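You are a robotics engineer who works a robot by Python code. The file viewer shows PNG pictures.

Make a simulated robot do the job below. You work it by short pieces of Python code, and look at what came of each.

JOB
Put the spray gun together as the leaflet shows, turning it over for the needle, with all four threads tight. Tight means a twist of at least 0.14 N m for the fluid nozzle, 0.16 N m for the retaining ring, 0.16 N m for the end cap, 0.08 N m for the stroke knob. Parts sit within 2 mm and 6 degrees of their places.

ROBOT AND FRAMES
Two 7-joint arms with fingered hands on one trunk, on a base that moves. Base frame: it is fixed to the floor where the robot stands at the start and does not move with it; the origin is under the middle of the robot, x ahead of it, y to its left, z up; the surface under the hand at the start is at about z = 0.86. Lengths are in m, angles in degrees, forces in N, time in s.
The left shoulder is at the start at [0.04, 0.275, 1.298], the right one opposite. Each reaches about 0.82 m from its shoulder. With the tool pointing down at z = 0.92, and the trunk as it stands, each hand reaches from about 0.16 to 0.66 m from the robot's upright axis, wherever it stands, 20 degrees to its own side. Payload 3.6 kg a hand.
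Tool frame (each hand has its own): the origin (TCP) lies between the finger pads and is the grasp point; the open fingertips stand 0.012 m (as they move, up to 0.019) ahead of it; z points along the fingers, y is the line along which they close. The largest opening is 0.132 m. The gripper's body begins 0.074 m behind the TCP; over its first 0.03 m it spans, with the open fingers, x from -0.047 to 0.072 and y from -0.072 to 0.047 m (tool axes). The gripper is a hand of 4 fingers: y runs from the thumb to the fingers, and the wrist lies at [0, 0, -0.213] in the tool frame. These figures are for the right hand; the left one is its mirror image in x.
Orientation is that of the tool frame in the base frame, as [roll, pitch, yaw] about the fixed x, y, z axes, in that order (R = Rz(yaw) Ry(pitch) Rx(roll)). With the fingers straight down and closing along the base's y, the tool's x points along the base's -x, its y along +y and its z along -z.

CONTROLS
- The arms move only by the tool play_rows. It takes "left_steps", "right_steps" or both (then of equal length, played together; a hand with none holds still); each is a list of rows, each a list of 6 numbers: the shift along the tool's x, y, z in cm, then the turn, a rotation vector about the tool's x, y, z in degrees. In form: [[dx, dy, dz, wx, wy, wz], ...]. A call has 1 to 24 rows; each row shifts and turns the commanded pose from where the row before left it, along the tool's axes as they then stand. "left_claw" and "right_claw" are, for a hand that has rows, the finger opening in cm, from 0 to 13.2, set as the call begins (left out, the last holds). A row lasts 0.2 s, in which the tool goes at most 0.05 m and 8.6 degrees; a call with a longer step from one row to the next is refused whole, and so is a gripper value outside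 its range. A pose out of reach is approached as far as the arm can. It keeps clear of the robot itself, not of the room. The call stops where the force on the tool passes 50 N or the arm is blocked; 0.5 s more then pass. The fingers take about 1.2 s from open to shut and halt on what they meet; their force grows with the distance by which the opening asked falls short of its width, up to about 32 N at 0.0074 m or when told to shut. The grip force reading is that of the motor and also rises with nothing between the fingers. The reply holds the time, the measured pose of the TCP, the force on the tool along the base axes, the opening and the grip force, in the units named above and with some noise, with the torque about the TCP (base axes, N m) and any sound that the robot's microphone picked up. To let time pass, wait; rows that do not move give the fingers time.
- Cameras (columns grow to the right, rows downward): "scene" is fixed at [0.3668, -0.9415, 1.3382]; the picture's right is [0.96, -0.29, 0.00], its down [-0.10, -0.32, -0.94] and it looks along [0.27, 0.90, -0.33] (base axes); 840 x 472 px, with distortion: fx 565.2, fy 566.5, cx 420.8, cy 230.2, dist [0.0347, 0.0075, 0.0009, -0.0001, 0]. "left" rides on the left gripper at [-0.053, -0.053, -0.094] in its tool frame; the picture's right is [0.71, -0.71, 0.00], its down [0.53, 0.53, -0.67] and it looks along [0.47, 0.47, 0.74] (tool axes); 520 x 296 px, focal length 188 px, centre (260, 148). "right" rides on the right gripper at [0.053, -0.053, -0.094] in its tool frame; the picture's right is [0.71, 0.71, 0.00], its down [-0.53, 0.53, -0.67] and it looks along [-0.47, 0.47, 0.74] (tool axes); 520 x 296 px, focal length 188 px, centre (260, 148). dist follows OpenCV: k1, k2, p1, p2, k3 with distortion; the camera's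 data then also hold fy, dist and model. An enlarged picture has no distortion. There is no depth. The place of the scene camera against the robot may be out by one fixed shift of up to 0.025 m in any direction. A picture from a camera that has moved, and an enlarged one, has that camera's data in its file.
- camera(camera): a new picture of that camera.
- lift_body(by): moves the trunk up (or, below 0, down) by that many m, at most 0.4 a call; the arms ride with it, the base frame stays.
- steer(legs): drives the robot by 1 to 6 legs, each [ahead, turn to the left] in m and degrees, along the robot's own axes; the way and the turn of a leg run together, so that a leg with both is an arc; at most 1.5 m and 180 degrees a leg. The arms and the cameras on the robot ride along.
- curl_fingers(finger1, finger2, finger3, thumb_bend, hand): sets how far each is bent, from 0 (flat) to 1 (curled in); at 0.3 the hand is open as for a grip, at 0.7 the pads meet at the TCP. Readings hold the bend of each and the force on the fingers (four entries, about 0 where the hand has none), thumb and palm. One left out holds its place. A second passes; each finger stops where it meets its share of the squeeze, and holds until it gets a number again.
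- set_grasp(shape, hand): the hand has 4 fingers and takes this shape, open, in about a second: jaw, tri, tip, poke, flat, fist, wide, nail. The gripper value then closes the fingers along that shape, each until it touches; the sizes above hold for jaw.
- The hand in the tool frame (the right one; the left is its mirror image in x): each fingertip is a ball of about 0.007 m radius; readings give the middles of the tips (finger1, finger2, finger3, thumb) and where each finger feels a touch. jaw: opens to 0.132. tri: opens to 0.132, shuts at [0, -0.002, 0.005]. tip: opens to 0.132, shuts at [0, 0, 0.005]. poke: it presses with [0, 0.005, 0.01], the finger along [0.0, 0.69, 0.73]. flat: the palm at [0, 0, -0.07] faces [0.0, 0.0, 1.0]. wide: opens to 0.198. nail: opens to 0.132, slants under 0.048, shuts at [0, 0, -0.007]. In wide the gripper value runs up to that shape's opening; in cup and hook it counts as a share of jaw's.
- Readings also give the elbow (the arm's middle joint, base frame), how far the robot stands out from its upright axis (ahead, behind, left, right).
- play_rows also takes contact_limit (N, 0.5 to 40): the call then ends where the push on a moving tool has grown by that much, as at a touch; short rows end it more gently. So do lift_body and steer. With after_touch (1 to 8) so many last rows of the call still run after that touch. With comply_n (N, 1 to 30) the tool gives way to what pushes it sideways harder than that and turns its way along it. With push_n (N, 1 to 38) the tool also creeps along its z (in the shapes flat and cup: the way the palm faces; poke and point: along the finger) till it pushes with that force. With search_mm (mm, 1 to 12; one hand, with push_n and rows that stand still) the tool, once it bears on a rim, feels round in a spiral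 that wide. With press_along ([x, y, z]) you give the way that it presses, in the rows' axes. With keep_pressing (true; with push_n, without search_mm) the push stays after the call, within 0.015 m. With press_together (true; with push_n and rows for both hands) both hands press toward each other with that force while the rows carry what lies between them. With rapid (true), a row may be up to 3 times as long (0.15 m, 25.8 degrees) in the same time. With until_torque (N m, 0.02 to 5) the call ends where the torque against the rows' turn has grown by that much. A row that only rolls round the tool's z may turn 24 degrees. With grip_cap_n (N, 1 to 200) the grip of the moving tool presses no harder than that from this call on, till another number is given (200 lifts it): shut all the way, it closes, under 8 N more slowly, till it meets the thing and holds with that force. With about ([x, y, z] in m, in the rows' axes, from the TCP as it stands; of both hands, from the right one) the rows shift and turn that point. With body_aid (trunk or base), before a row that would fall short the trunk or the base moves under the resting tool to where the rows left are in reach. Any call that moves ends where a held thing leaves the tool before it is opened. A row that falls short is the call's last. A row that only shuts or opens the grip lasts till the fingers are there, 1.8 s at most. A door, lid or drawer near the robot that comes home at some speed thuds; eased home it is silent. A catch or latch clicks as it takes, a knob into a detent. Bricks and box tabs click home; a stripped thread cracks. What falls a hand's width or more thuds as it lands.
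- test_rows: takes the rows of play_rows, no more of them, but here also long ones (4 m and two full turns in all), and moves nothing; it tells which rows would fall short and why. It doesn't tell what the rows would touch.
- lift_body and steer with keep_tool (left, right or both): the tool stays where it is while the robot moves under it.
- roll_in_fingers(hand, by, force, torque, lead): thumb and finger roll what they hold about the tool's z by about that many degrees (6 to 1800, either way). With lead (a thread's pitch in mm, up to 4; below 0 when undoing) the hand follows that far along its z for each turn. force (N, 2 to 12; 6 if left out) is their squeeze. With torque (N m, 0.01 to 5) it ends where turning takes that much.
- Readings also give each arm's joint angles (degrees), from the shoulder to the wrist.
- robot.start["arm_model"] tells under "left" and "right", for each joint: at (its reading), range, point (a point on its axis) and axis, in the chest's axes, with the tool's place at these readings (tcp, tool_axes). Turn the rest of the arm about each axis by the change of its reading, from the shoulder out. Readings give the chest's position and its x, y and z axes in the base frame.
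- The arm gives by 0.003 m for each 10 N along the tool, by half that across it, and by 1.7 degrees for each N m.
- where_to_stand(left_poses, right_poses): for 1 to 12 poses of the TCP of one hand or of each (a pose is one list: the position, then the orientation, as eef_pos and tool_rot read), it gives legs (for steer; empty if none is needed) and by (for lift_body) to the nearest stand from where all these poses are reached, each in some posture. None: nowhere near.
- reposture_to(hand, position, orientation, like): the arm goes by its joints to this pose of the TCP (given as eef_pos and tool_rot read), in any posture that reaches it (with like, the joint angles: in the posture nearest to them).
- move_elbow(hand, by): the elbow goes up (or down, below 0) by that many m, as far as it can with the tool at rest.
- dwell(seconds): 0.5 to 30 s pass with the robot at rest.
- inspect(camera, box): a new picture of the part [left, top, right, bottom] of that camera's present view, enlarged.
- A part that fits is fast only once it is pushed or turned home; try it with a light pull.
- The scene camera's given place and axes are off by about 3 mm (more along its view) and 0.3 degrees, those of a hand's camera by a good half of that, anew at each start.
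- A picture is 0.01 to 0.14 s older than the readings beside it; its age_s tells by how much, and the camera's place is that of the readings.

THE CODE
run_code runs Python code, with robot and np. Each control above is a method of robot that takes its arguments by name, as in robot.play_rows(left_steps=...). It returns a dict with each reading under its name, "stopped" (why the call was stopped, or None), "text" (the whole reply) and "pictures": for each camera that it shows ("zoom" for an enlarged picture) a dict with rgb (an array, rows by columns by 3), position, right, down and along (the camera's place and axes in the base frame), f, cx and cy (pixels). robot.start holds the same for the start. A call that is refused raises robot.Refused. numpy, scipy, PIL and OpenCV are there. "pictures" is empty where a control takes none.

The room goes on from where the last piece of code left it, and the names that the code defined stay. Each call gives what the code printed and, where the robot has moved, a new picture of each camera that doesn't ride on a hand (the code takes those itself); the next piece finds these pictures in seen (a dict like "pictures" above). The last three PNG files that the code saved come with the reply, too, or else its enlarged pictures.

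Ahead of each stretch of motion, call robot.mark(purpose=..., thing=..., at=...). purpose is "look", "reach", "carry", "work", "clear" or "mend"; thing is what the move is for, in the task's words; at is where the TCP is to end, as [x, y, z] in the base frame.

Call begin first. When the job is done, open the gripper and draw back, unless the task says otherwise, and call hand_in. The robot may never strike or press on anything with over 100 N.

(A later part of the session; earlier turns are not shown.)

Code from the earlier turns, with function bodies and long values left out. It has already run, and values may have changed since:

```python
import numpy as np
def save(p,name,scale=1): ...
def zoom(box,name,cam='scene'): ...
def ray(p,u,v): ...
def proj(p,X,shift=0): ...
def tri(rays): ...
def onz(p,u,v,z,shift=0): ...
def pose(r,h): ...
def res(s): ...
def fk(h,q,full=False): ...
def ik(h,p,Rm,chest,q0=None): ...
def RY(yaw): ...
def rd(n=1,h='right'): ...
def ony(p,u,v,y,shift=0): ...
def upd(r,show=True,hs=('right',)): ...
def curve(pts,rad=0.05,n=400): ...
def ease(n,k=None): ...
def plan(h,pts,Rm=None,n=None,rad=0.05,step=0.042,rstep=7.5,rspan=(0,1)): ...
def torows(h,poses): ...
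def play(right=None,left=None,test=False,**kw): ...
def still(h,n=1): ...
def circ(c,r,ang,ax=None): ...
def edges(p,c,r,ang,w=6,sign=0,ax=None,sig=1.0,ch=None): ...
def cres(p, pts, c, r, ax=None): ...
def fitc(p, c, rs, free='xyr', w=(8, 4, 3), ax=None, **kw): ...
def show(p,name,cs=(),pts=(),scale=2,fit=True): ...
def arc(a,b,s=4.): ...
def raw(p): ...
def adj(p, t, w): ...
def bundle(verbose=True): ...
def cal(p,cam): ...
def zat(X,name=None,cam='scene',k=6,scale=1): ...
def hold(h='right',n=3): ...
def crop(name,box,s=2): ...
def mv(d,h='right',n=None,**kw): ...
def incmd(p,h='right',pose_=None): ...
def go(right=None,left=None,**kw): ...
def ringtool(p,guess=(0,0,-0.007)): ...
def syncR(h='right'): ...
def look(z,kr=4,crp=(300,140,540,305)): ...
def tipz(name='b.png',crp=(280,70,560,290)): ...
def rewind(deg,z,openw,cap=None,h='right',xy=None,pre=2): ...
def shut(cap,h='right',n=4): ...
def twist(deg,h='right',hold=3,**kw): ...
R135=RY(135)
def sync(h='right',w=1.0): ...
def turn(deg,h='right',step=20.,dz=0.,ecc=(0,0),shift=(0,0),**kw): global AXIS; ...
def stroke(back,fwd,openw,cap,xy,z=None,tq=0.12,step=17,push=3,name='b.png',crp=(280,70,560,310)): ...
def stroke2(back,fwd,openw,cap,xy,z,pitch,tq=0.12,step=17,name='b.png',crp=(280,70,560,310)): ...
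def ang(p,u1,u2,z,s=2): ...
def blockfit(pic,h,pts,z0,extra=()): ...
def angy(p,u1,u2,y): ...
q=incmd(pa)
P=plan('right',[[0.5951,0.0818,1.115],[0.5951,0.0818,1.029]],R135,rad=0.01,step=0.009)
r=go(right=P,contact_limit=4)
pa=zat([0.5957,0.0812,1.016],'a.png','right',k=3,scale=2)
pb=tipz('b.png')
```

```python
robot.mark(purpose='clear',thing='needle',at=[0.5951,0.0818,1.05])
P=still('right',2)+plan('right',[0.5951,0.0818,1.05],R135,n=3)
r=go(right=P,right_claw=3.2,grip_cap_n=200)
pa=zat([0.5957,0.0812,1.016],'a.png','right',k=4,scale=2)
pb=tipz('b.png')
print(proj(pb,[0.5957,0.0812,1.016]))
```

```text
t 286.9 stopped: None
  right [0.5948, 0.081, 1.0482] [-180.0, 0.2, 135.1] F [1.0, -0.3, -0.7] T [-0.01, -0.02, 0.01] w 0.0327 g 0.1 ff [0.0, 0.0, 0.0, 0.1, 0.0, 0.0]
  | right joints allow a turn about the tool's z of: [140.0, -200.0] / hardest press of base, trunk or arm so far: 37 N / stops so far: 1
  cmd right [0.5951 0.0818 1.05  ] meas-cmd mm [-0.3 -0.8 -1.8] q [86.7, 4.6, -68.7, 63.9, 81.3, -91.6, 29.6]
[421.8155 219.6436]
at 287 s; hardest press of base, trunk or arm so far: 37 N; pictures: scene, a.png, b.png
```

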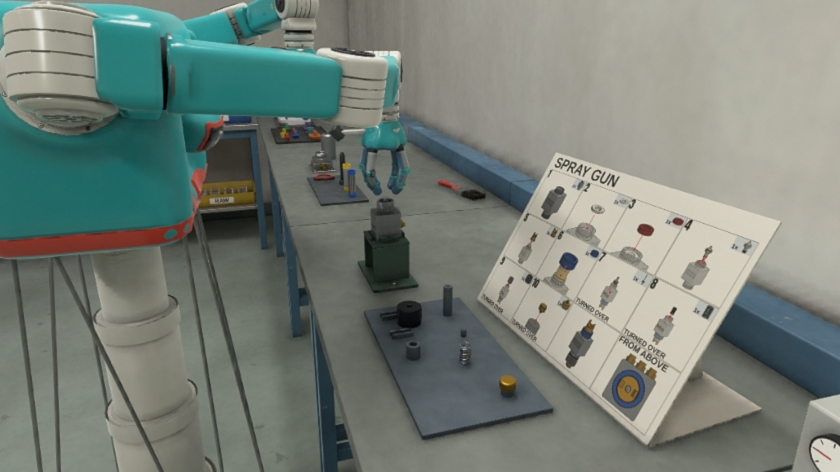

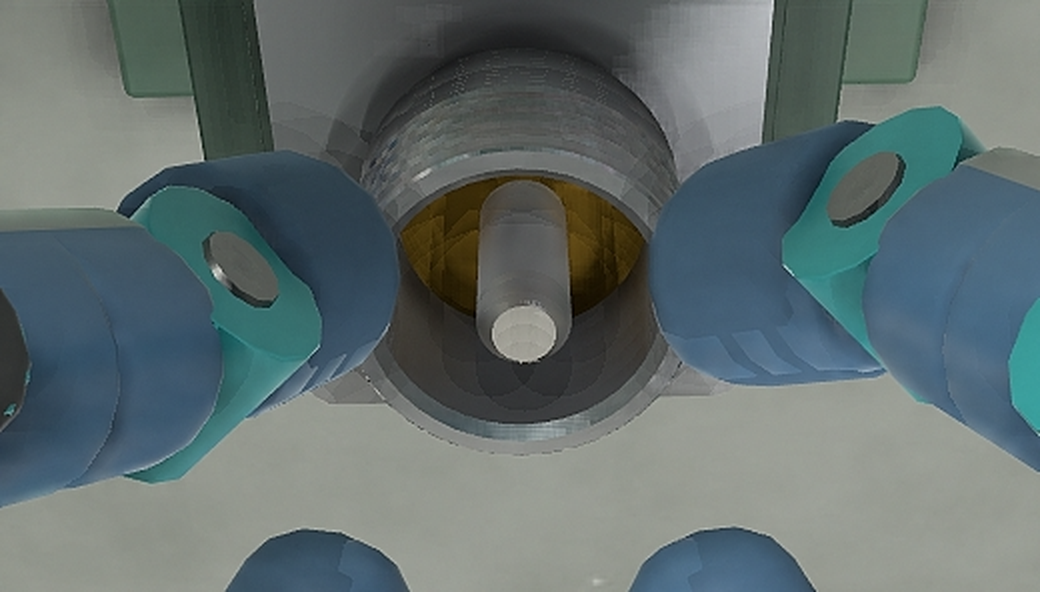

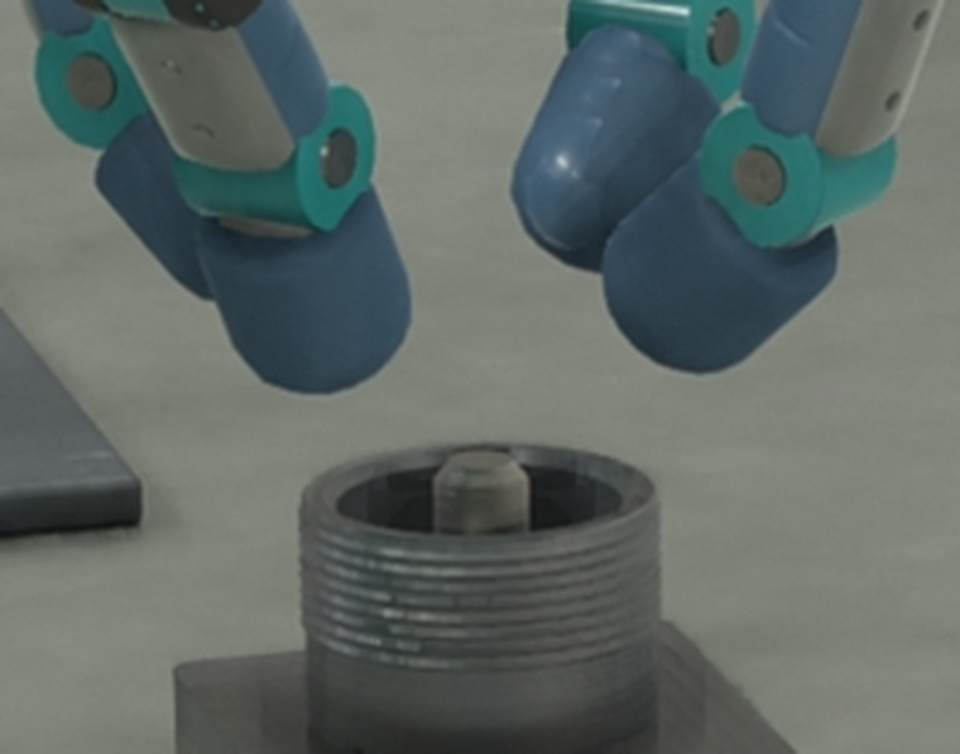

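```python
robot.mark(purpose='reach',thing='spring',at=[0.6296,-0.2751,0.898])
P=plan('right',[[0.603,0.0,1.055],[0.6296,-0.255,0.99],[0.6296,-0.2751,0.945]],R135,rad=0.04)
print(len(P))
r=go(right=P,right_claw=3.4)
pa=zat([0.6296,-0.2751,0.89],'a.png','right',k=4,scale=2)
pb=zat([0.6296,-0.2751,0.89],'b.png')
pc=zat([0.657,-0.362,0.885],'c.png','right',k=5,scale=2)
```

```text
13
t 290.0 stopped: None
  right [0.6295, -0.275, 0.9438] [-179.9, 0.2, 134.9] F [0.7, 0.0, 0.0] T [0.0, -0.02, 0.01] w 0.0344 g 0.0 ff [0.0, 0.0, 0.1, 0.1, 0.1, 0.0]
  | right joints allow a turn about the tool's z of: [170.0, -170.0] / hardest press of base, trunk or arm so far: 37 N / stops so far: 1
  cmd right [ 0.6296 -0.2751  0.945 ] meas-cmd mm [-0.1  0.1 -1.2] q [61.7, 54.2, -70.6, 92.4, 78.4, -78.8, 5.3]
at 290 s; hardest press of base, trunk or arm so far: 37 N; pictures: scene, a.png, b.png, c.png
```

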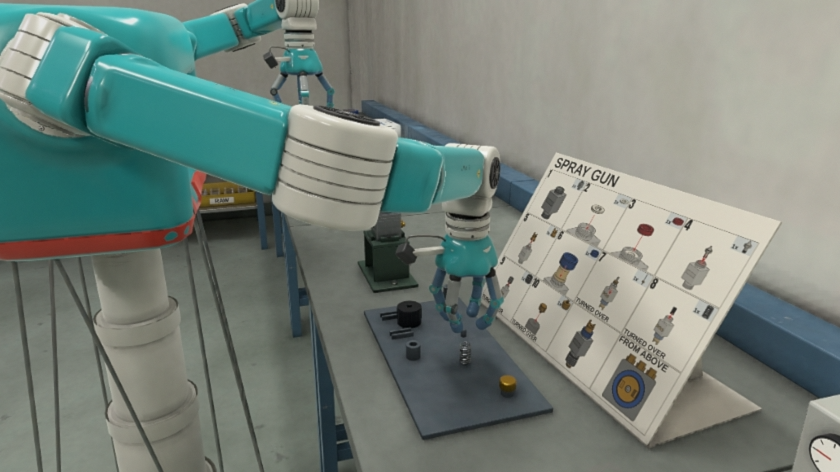

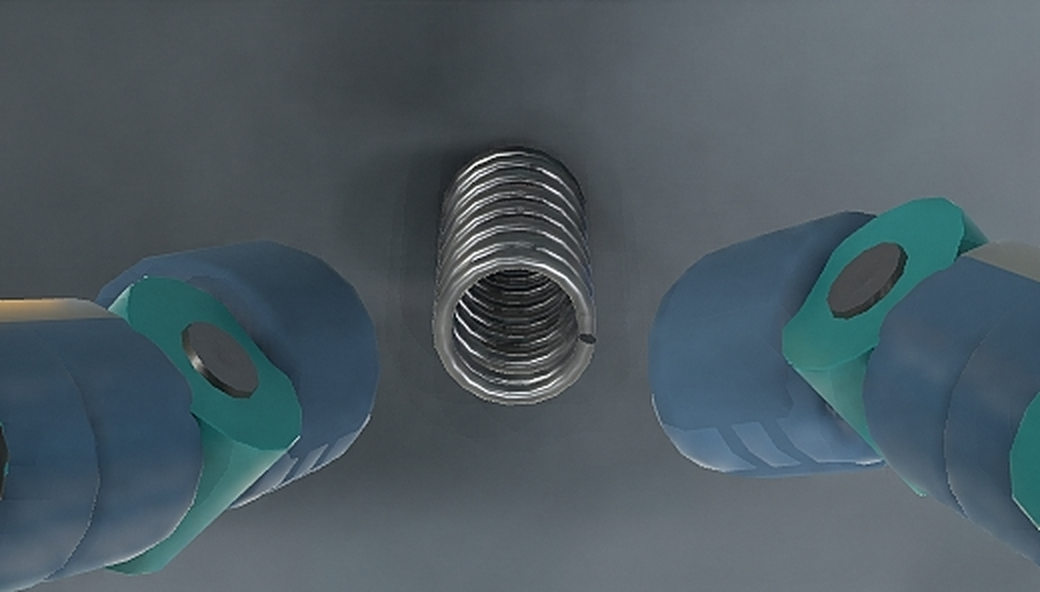

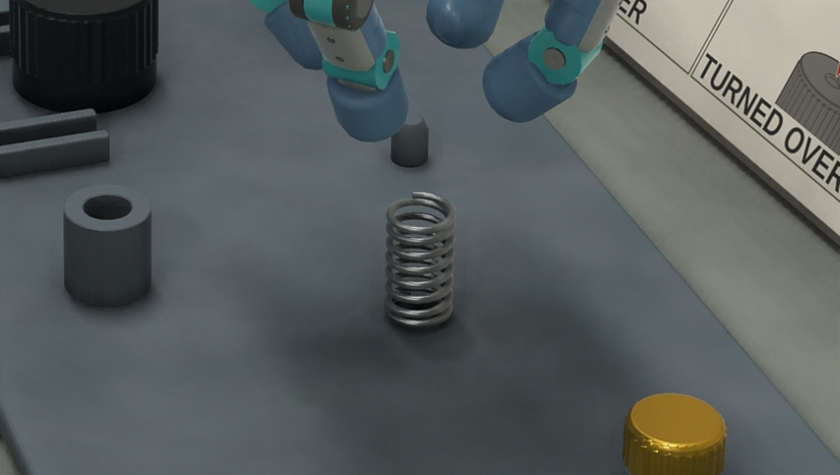

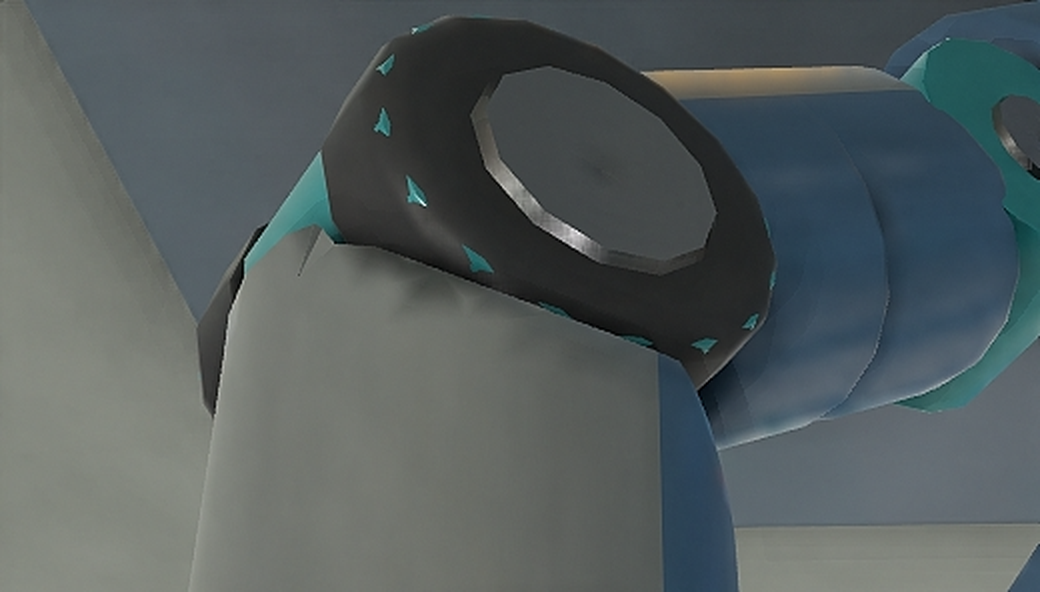

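```python
q=incmd(pa)
print('top r',onz(q,514.5/2,329/2,0.897),onz(q,514.5/2,329/2,0.898))
print('scene top',onz(pb,421,212,0.897),'base',onz(pb,419.5,311,0.869))
X,e=tri([ray(q,514.5/2,329/2),ray(pb,421,212)]);print(X,e)
print('dia',(596-433)/2/q['f']*np.dot(X-q['position'],q['along']),'inner',(576-453)/2/q['f']*np.dot(X-q['position'],q['along']))
print(proj(q,[0.6296,-0.2751,0.868])*2, proj(q,[0.6296-0.0083,-0.2751,0.869])*2)
```

```text
top r [ 0.6305 -0.2745  0.897 ] [ 0.6299 -0.2745  0.898 ]
scene top [ 0.6299 -0.2746  0.897 ] base [ 0.6303 -0.2745  0.869 ]
[ 0.6302 -0.2745  0.897 ] [np.float64(0.00024280261022493322), np.float64(0.00024280261022459592)]
dia 0.016943493288533645 inner 0.012785580825089805
[507.2535 202.2753] [507.5682 135.9031]
at 290 s; hardest press of base, trunk or arm so far: 37 N; pictures: none, as the robot has not moved
```

```python
P=plan('right',[0.6303,-0.2745,0.8990],R135)
r=go(right=P,right_claw=2.6)
pa=zat([0.6303,-0.2745,0.895],'a.png','right',k=3,scale=2)
q=incmd(pa);print(proj(q,[0.6303,-0.2745,0.8975])*2)
pb=zat([0.6296,-0.2751,0.89],'b.png')
```

```text
t 290.9 stopped: None
  right [0.6308, -0.2751, 0.9059] [179.8, 0.4, 134.9] F [-1.3, -2.3, 15.3] T [0.03, 0.01, 0.06] w 0.0237 g 0.0 ff [5.2, 5.0, 5.1, 0.0, 0.1, 0.0]
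  | right joints allow a turn about the tool's z of: [230.0, -170.0] / hardest press of base, trunk or arm so far: 37 N / stops so far: 1
  cmd right [ 0.6303 -0.2745  0.899 ] meas-cmd mm [ 0.5 -0.6  6.9] q [58.6, 51.1, -71.8, 88.0, 75.2, -75.2, 3.9]
[518.2168 348.5737]
at 291 s; hardest press of base, trunk or arm so far: 37 N; pictures: scene, a.png, b.png
```

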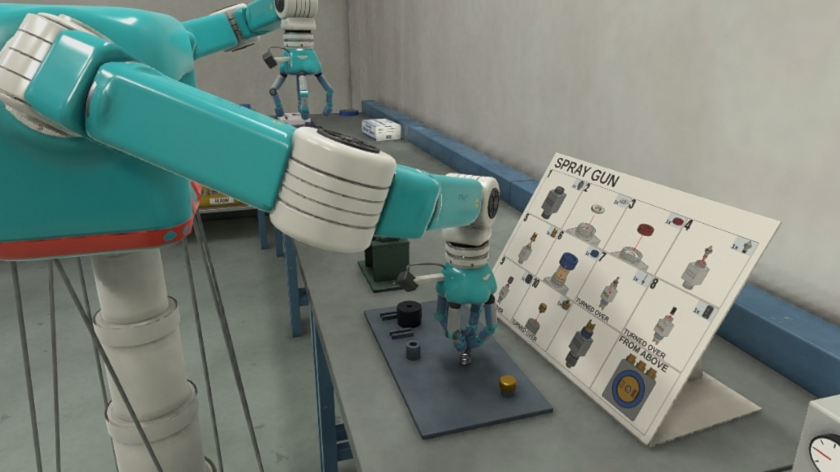

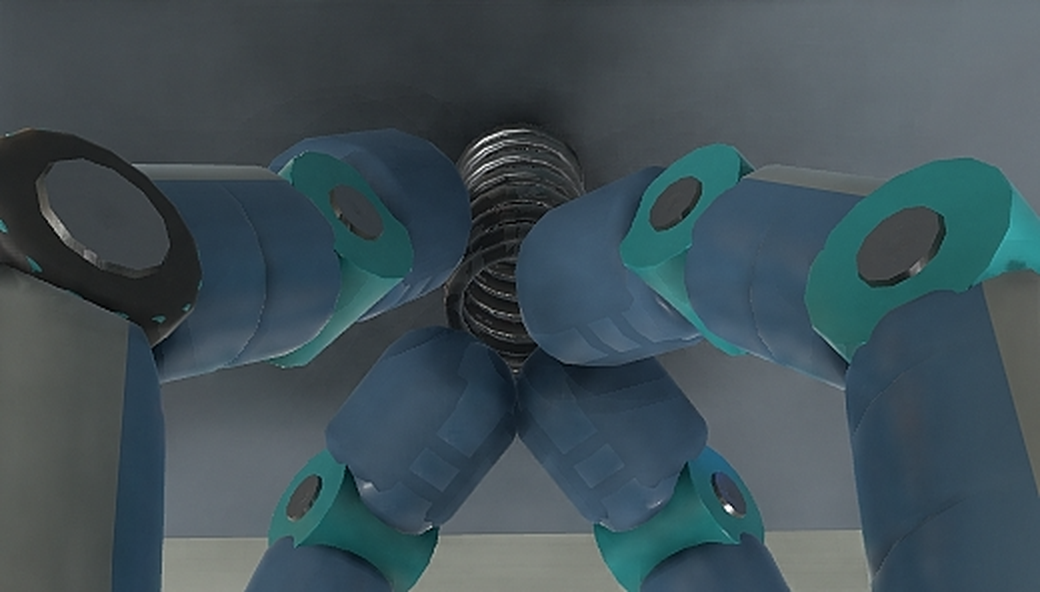

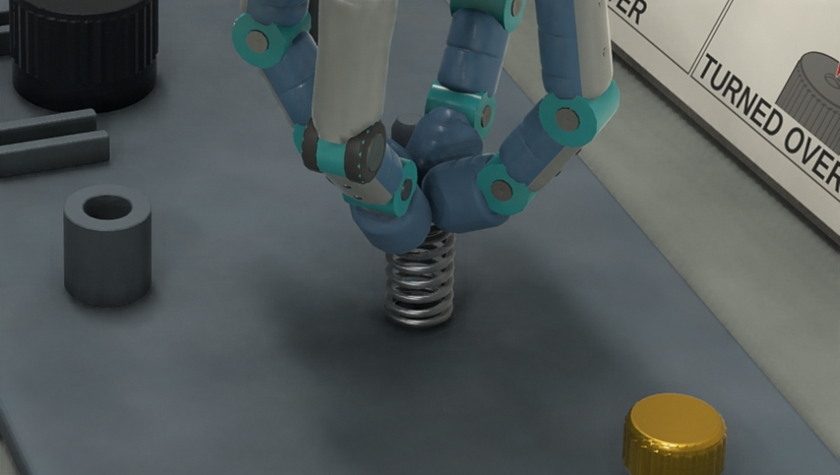

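```python
print(r['text'])
pa=zat([0.6303,-0.2745,0.893],'a.png','right',k=5,scale=2)
pb=zat([0.6296,-0.2751,0.89],'b.png');crop('b.png',(300,110,560,350),3.5)
```

```text
clock: 290.9
left_eef_pos: [0.4676, 0.2916, 1.17]
left_tool_rot: [-180.0, 0.1, 88.2]
left_wrist_force: [0.0, 0.4, 0.4]
left_wrist_torque: [0.03, 0.03, 0.01]
left_gripper_width: 0.0798
left_grasp_force: 0.0
left_shape: jaw
left_bend: [0.46, 0.46, 0.46, 0.46]
left_finger forces: [0.0, 0.1, 0.0, 0.1, 0.0, 0.1]
left_fingertips: [[-0.0467, 0.0003, 0.005], [0.0003, 0.0456, 0.0068], [0.046, 0.0002, 0.0056], [-0.0003, -0.0463, 0.0045]]
left_joint angles: [69.9, 80.7, -46.6, 132.4, -72.9, 98.3, -112.1]
left_elbow: [0.3452, 0.5486, 1.3353]
right_eef_pos: [0.6308, -0.2751, 0.9059]
right_tool_rot: [179.8, 0.4, 134.9]
right_wrist_force: [-1.3, -2.3, 15.3]
right_wrist_torque: [0.03, 0.01, 0.06]
right_gripper_width: 0.0237
right_grasp_force: 0.0
right_shape: jaw
right_bend: [0.71, 0.71, 0.71, 0.63]
right_finger forces: [5.2, 5.0, 5.1, 0.0, 0.1, 0.0]
right_fingertips: [[0.01, 0.0005, 0.0], [-0.0007, 0.0092, 0.0005], [-0.0105, 0.0, -0.0001], [-0.0003, -0.0171, 0.0055]]
right_touch: [[0.0077, 0.001, 0.007], [0.0015, 0.0064, 0.0069], [-0.0067, -0.0011, 0.0067], -]
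right_joint angles: [58.6, 51.1, -71.8, 88.0, 75.2, -75.2, 3.9]
right_elbow: [0.4243, -0.4637, 1.1993]
right joints allow a turn about the tool's z of: [230.0, -170.0]
trunk travel left (down, up): [-0.552, 0.124]
robot x, y, heading: [0.1533, 0.0019, 0.0]
stands out: [0.531, 0.259, 0.609, 0.53]
chest position: [0.1488, 0.0015, 1.2736]
chest axes: [[1.0, 0.0, -0.003], [0.0, 1.0, -0.0005], [0.003, 0.0005, 1.0]]
hardest press of base, trunk or arm so far: 37 N
stops so far: 1
at 291 s; hardest press of base, trunk or arm so far: 37 N; pictures: a.png, b.png
```

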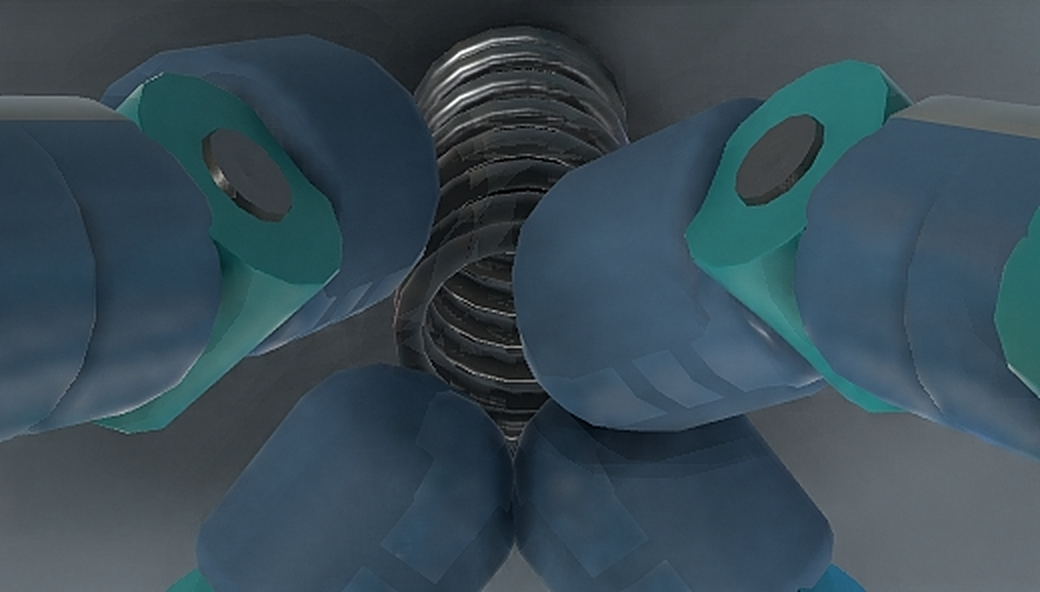

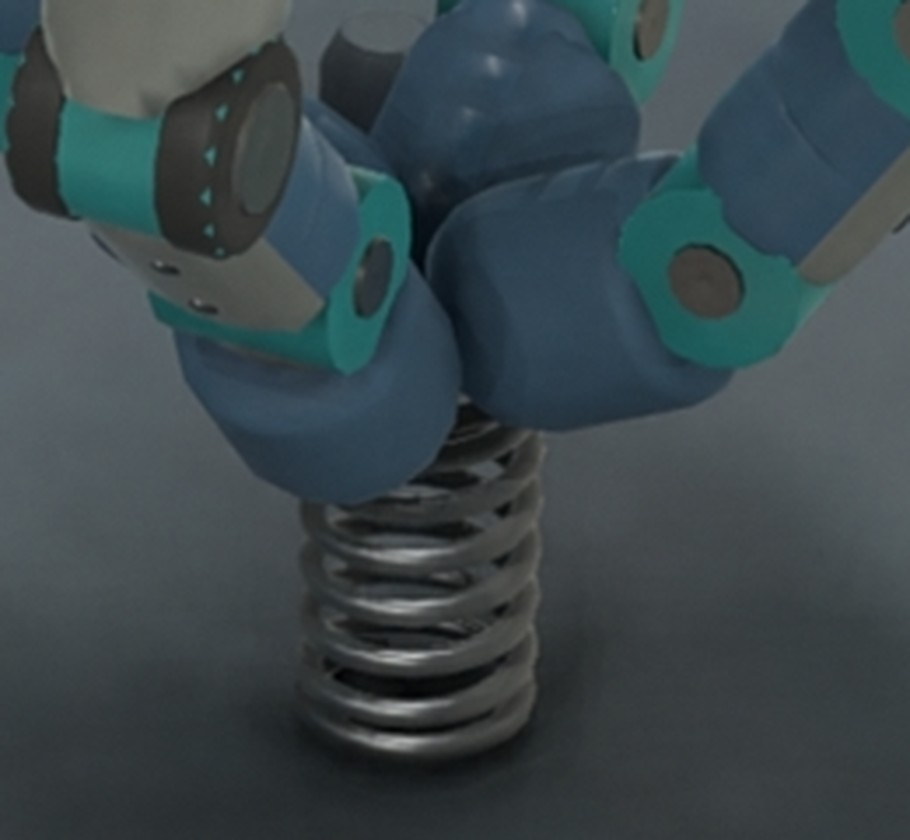

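```python
robot.mark(purpose='mend',thing='spring',at=[0.6303,-0.2745,0.918])
r=robot.curl_fingers(finger1=0.68,finger2=0.68,finger3=0.68,thumb_bend=0.58,hand='right');upd(r)
print(r['right_fingertips'],r.get('right_touch'))
P=plan('right',[0.6303,-0.2745,0.918],R135,n=5)
r=go(right=P)
print(r['right_fingertips'],r.get('right_touch'))
pa=zat([0.6303,-0.2745,0.893],'a.png','right',k=4,scale=2)
pb=zat([0.6296,-0.2751,0.89],'b.png')
```

```text
t 291.8 stopped: None
  right [0.6318, -0.2743, 0.905] [179.6, 0.4, 134.9] F [-1.1, 0.4, 13.9] T [0.0, -0.06, 0.0] w 0.0157 g 7.3 ff [0.0, 8.8, 5.4, 0.0, 0.0, 0.0]
  | hardest press of base, trunk or arm so far: 37 N / stops so far: 1
[[0.0125, 0.0001, 0.0009], [0.0003, 0.0098, 0.0001], [-0.0105, 0.0, -0.0001], [-0.0001, -0.0283, 0.0069]] [None, [0.0, 0.0072, 0.0068], [-0.0081, -0.0011, 0.0067], None]
t 293.0 stopped: stopped in row 4 (right hand): the held thing left the tool; the commanded pose is now the measured one
  right [0.6289, -0.2738, 0.9093] [180.0, 0.2, 135.1] F [0.8, -0.6, 1.5] T [0.01, -0.02, 0.01] w 0.0148 g 1.3 ff [0.0, 1.6, 1.4, 0.0, 0.0, 0.1]
  | right joints allow a turn about the tool's z of: [170.0, -170.0] / hardest press of base, trunk or arm so far: 37 N / stops so far: 1 / stopped in row 4 (right hand): the held thing left the tool; the commanded pose is now the measured one
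  cmd right [ 0.6289 -0.2738  0.9093] meas-cmd mm [0. 0. 0.] q [58.8, 51.5, -71.5, 88.9, 75.4, -75.8, 4.2]
[[0.0101, 0.0006, 0.004], [-0.0006, 0.0111, 0.0037], [-0.0114, 0.0002, 0.0037], [-0.0001, -0.0283, 0.0069]] [None, [0.0, 0.0095, 0.0097], [-0.0094, 0.0011, 0.0116], None]
at 293 s; hardest press of base, trunk or arm so far: 37 N; pictures: scene, a.png, b.png
```

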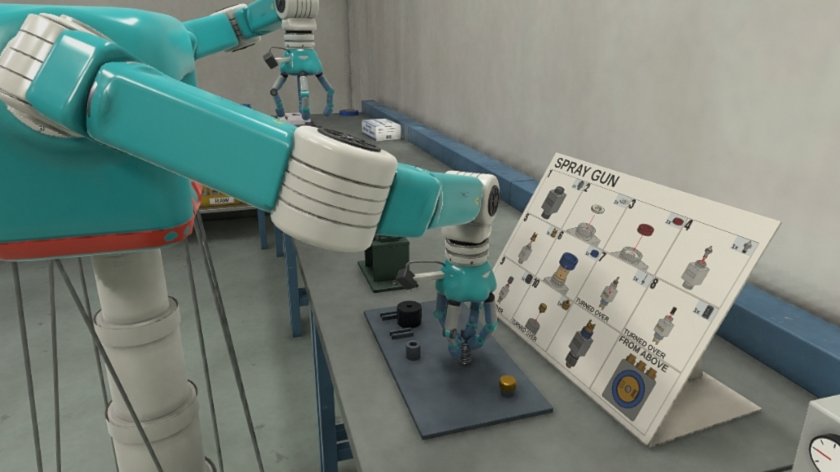

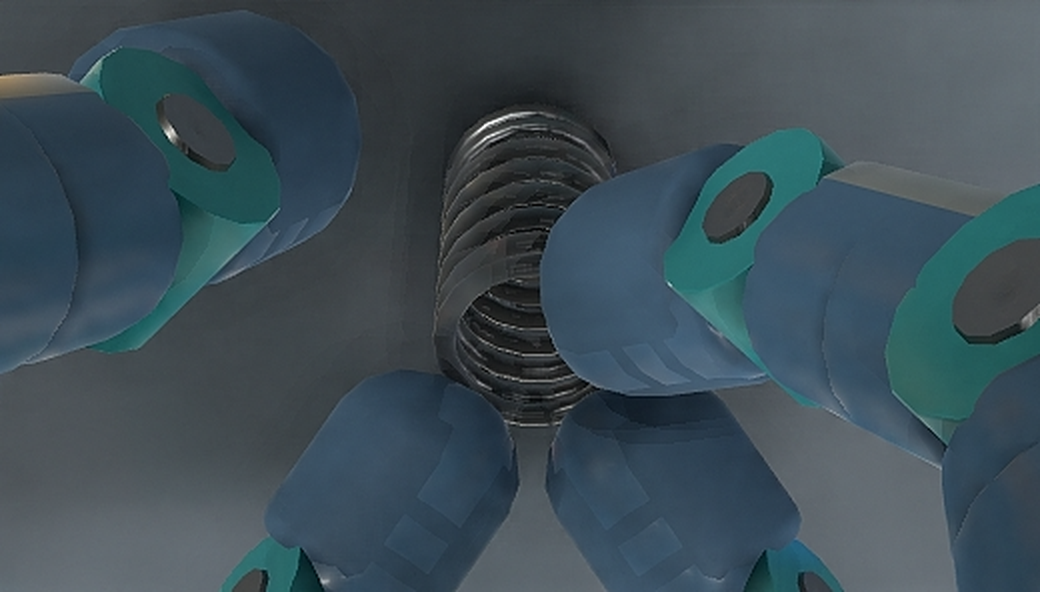

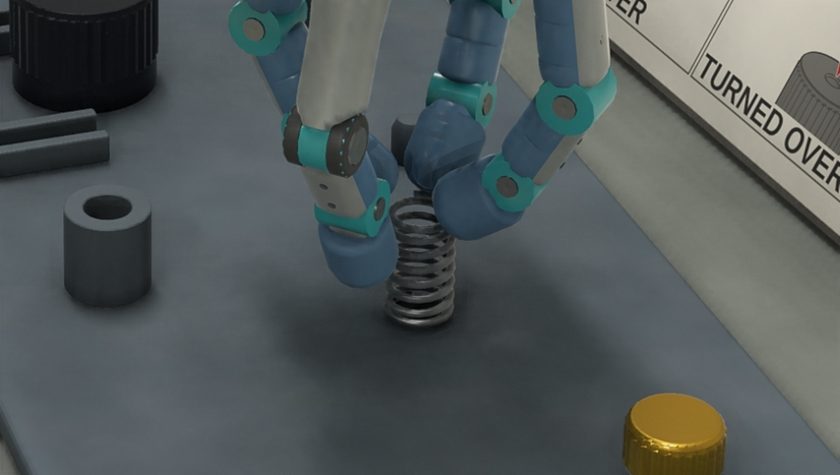

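```python
P=plan('right',[0.6290,-0.2740,0.918],R135,n=4)
r=go(right=P)
print(r['right_fingertips'],r.get('right_touch'))
pa=zat([0.6303,-0.2745,0.893],'a.png','right',k=4,scale=2)
pb=zat([0.6296,-0.2751,0.89],'b.png')
```

```text
t 294.2 stopped: stopped in row 4 (right hand): the held thing left the tool; the commanded pose is now the measured one
  right [0.629, -0.2747, 0.9107] [-179.9, 0.1, 135.1] F [0.2, -0.4, -0.3] T [-0.01, 0.01, -0.03] w 0.0145 g 0.0 ff [0.1, 0.0, 0.1, 0.0, 0.0, 0.0]
  | right joints allow a turn about the tool's z of: [170.0, -170.0] / hardest press of base, trunk or arm so far: 37 N / stops so far: 1 / stopped in row 4 (right hand): the held thing left the tool; the commanded pose is now the measured one
  cmd right [ 0.629  -0.2747  0.9107] meas-cmd mm [0. 0. 0.] q [58.8, 51.8, -71.3, 89.3, 75.5, -76.1, 4.4]
[[0.0102, 0.0005, 0.0051], [0.0004, 0.0099, 0.0052], [-0.0098, -0.0002, 0.0048], [-0.0001, -0.0283, 0.0069]] None
at 294 s; hardest press of base, trunk or arm so far: 37 N; pictures: scene, a.png, b.png
```

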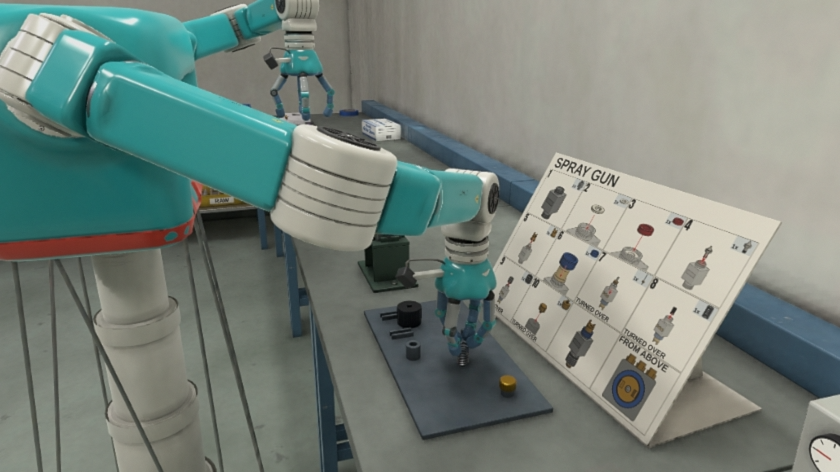

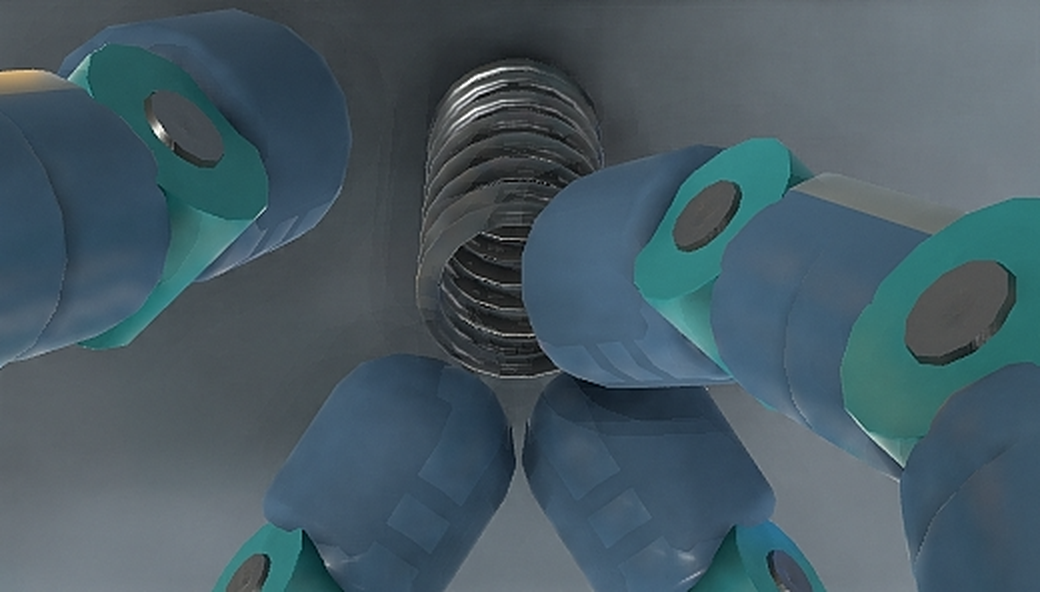

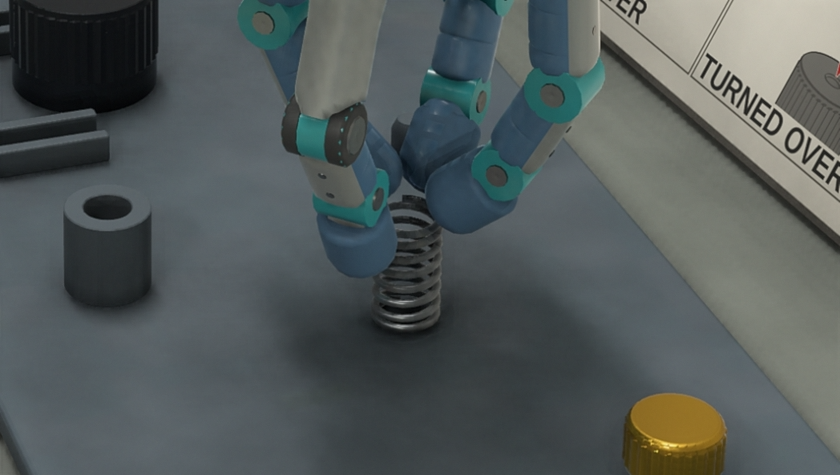

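```python
print('scene base',onz(pb,406.5,316.5,0.869))
P=plan('right',[0.6280,-0.2747,0.915],R135,n=2)
r=go(right=P+[P[-1]]*2,right_claw=4.0)
print(r['right_fingertips'],r.get('right_touch'))
pa=zat([0.627,-0.2745,0.893],'a.png','right',k=4,scale=2)
pb=zat([0.6296,-0.2751,0.89],'b.png')
```

```text
scene base [ 0.6264 -0.2759  0.869 ]
t 295.1 stopped: None
  right [0.6278, -0.276, 0.9148] [180.0, 0.2, 135.1] F [-0.4, 0.2, -0.6] T [-0.02, -0.01, 0.03] w 0.0397 g 0.1 ff [0.0, 0.0, 0.1, 0.1, 0.0, 0.1]
  | right joints allow a turn about the tool's z of: [170.0, -170.0] / hardest press of base, trunk or arm so far: 37 N / stops so far: 1
  cmd right [ 0.628  -0.2747  0.915 ] meas-cmd mm [-0.2 -1.3 -0.2] q [59.1, 52.3, -71.1, 90.0, 75.8, -76.5, 4.6]
[[0.0268, 0.0001, 0.0052], [-0.0002, 0.027, 0.006], [-0.0257, -0.0001, 0.0045], [0.0001, -0.0272, 0.0059]] None
at 295 s; hardest press of base, trunk or arm so far: 37 N; pictures: scene, a.png, b.png
```

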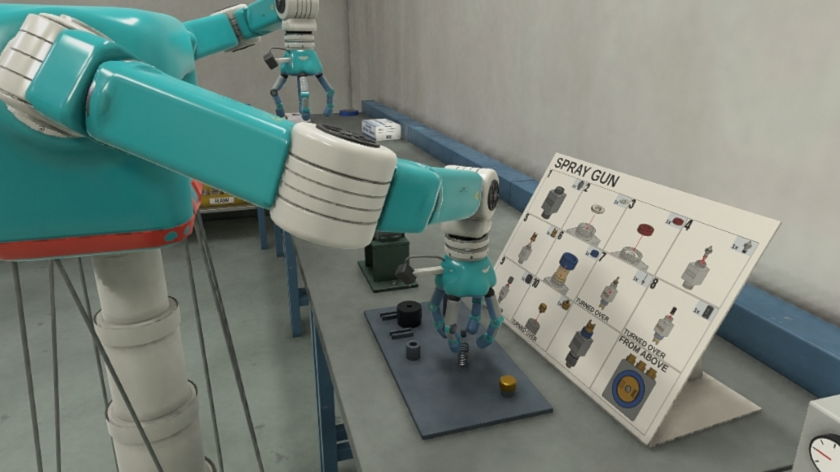

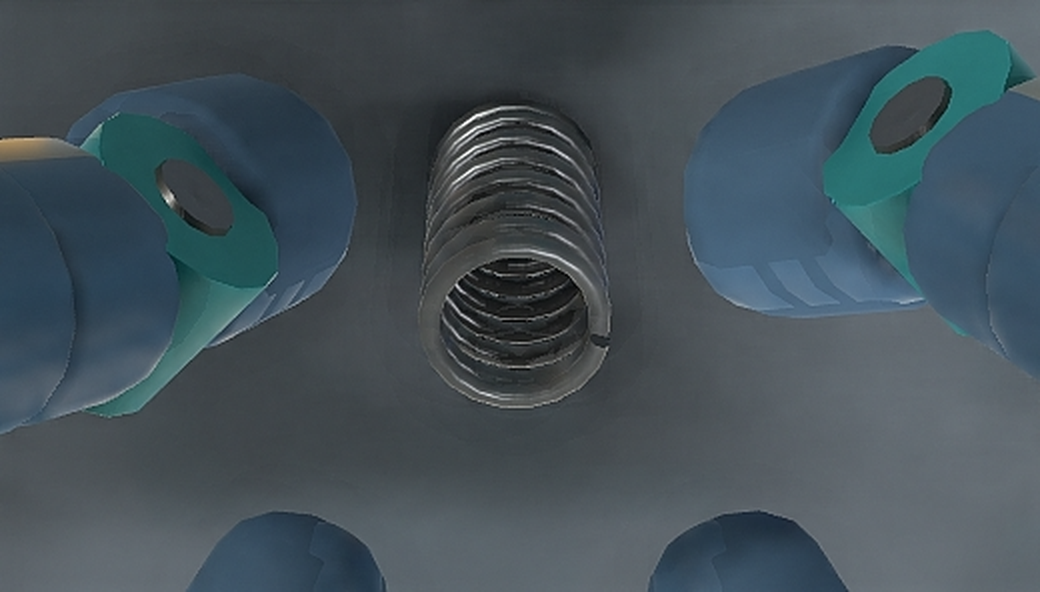

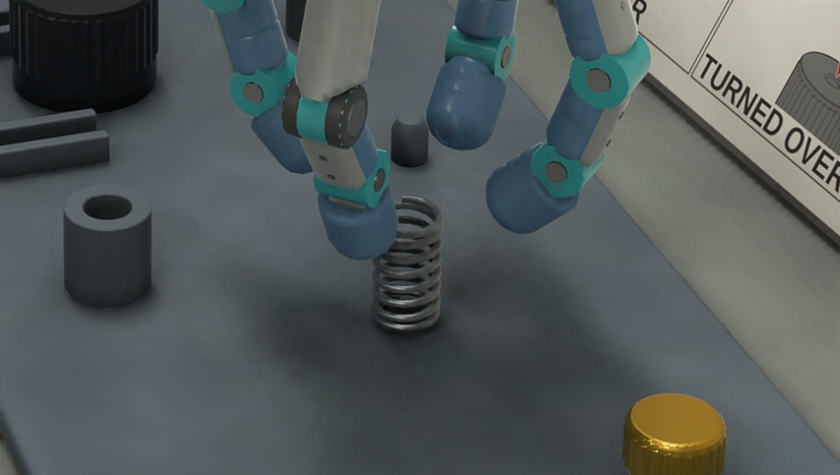

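```python
q=incmd(pa)
X,e=tri([ray(q,514.5/2,323/2),ray(pb,408,216)]);print(X,e,onz(q,514.5/2,323/2,0.897))
robot.mark(purpose='reach',thing='spring',at=[0.6265,-0.2752,0.898])
Xs=onz(q,514.5/2,323/2,0.897)
tx=0.5*(Xs[0]+X[0]);ty=Xs[1]
P=plan('right',[tx,ty,0.8980],R135,n=3)
r=go(right=P)
r=shut(6,n=5)
print(r['right_fingertips'])
pa=zat([0.627,-0.2745,0.893],'a.png','right',k=4,scale=2)
pb=zat([0.6296,-0.2751,0.89],'b.png')
```

```text
[ 0.6262 -0.2748  0.8964] [np.float64(0.00029880450415323083), np.float64(0.00029880450415317044)] [ 0.6255 -0.2748  0.897 ]
t 296.0 stopped: None
  right [0.626, -0.2761, 0.8983] [180.0, 0.1, 135.1] F [0.4, -0.3, 0.0] T [-0.02, 0.04, 0.0] w 0.0397 g 0.1 ff [0.0, 0.1, 0.0, 0.1, 0.0, 0.0]
  | right joints allow a turn about the tool's z of: [230.0, -180.0] / hardest press of base, trunk or arm so far: 37 N / stops so far: 1
  cmd right [ 0.6258 -0.2748  0.898 ] meas-cmd mm [ 0.2 -1.3  0.3] q [57.6, 51.3, -71.7, 89.0, 74.4, -75.0, 4.5]
t 298.1 stopped: None
  right [0.6256, -0.275, 0.8984] [180.0, 0.2, 135.1] F [-0.3, -0.6, 0.2] T [0.02, 0.01, 0.03] w 0.0128 g 4.1 ff [3.2, 4.7, 5.1, 0.0, 4.1, 0.0]
  | right joints allow a turn about the tool's z of: [230.0, -180.0] / hardest press of base, trunk or arm so far: 37 N / stops so far: 1
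  cmd right [ 0.6258 -0.2748  0.898 ] meas-cmd mm [-0.2 -0.2  0.4] q [57.6, 51.2, -71.7, 88.8, 74.4, -75.0, 4.4]
  mean [0.02, 0.02, 0.5] touch [[0.0055, 0.0006, 0.0053], [-0.001, 0.0086, 0.0051], [-0.0095, -0.0005, 0.0052], [0.0001, -0.0082, 0.0056]]
[[0.0106, -0.0005, 0.0057], [0.0, 0.0136, 0.0053], [-0.0141, -0.0003, 0.0058], [0.0001, -0.0125, 0.0038]]
at 298 s; hardest press of base, trunk or arm so far: 37 N; pictures: scene, a.png, b.png
```

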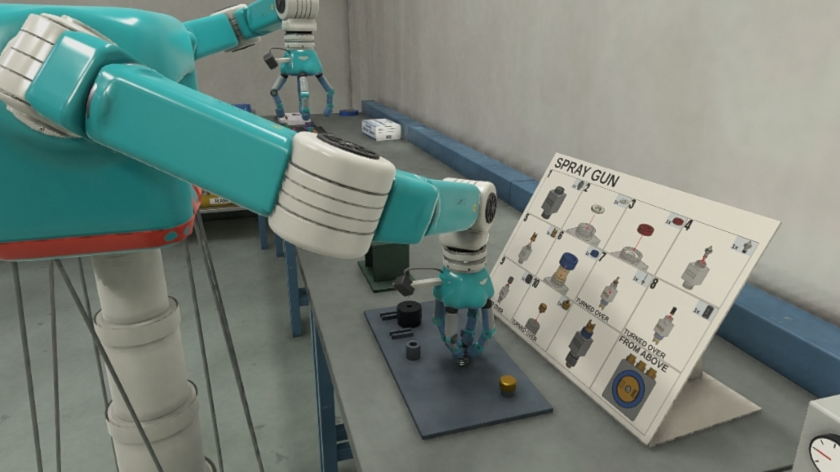

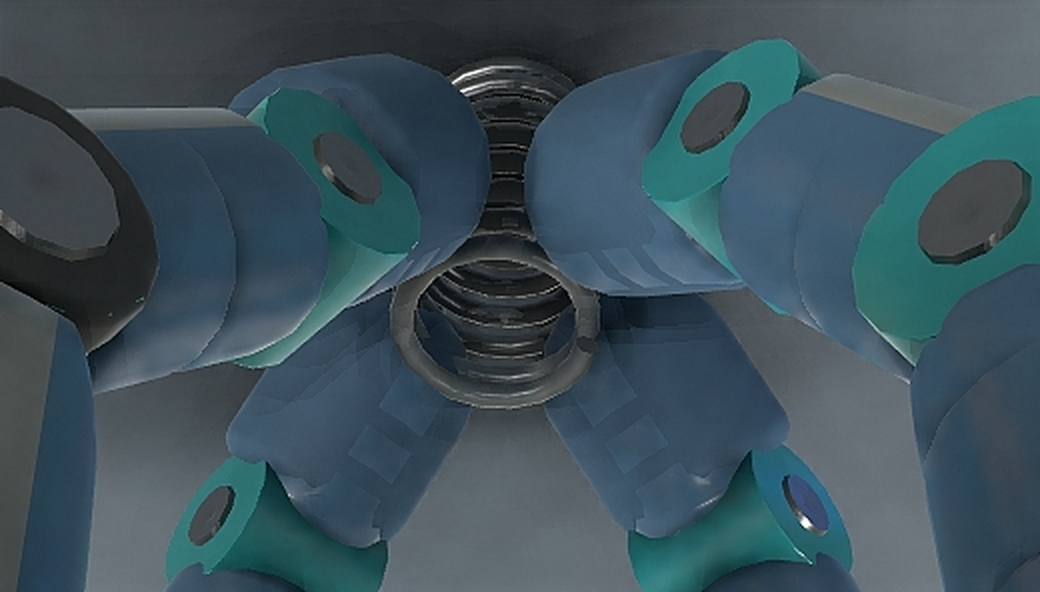

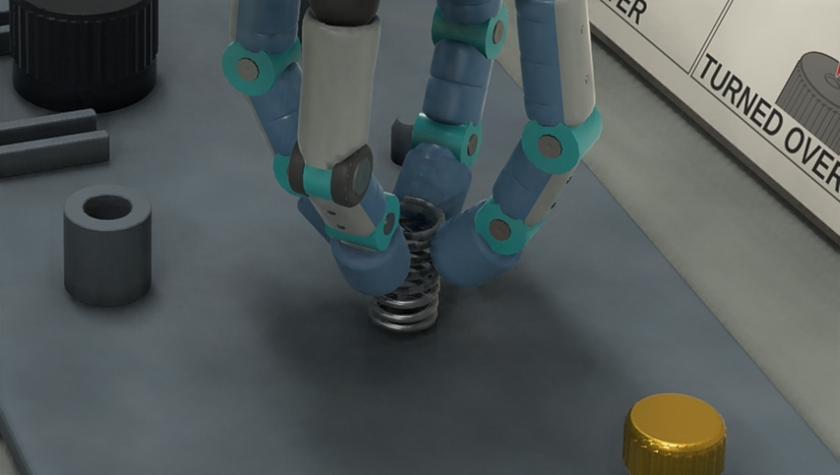

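```python
robot.mark(purpose='carry',thing='spring',at=[0.5951,0.0818,1.029])
P=plan('right',[[0.6258,-0.2748,0.95],[0.602,0.01,1.075],[0.5945,0.0825,1.058]],R135,rad=0.04,step=0.036)
print(len(P))
r=go(right=P)
print(r.get('right_touch'))
pa=zat([0.5957,0.0812,1.036],'a.png','right',k=4,scale=2)
pb=tipz('b.png',crp=(300,60,540,270))
```

```text
15
t 301.7 stopped: None
  right [0.5949, 0.0831, 1.0587] [180.0, 0.2, 135.1] F [-0.6, 0.3, 1.1] T [-0.02, -0.05, -0.01] w 0.0127 g 5.8 ff [3.2, 5.3, 6.3, 0.0, 4.9, 0.1]
  | right joints allow a turn about the tool's z of: [140.0, -200.0] / hardest press of base, trunk or arm so far: 37 N / stops so far: 1
  cmd right [0.5945 0.0825 1.058 ] meas-cmd mm [0.4 0.6 0.7] q [87.9, 4.7, -68.0, 63.9, 82.1, -92.6, 29.8]
[[0.0059, 0.0003, 0.0051], [-0.0001, 0.0089, 0.0045], [-0.0103, -0.0001, 0.0058], [-0.0016, -0.0082, 0.0048]]
at 302 s; hardest press of base, trunk or arm so far: 37 N; pictures: scene, a.png, b.png
```

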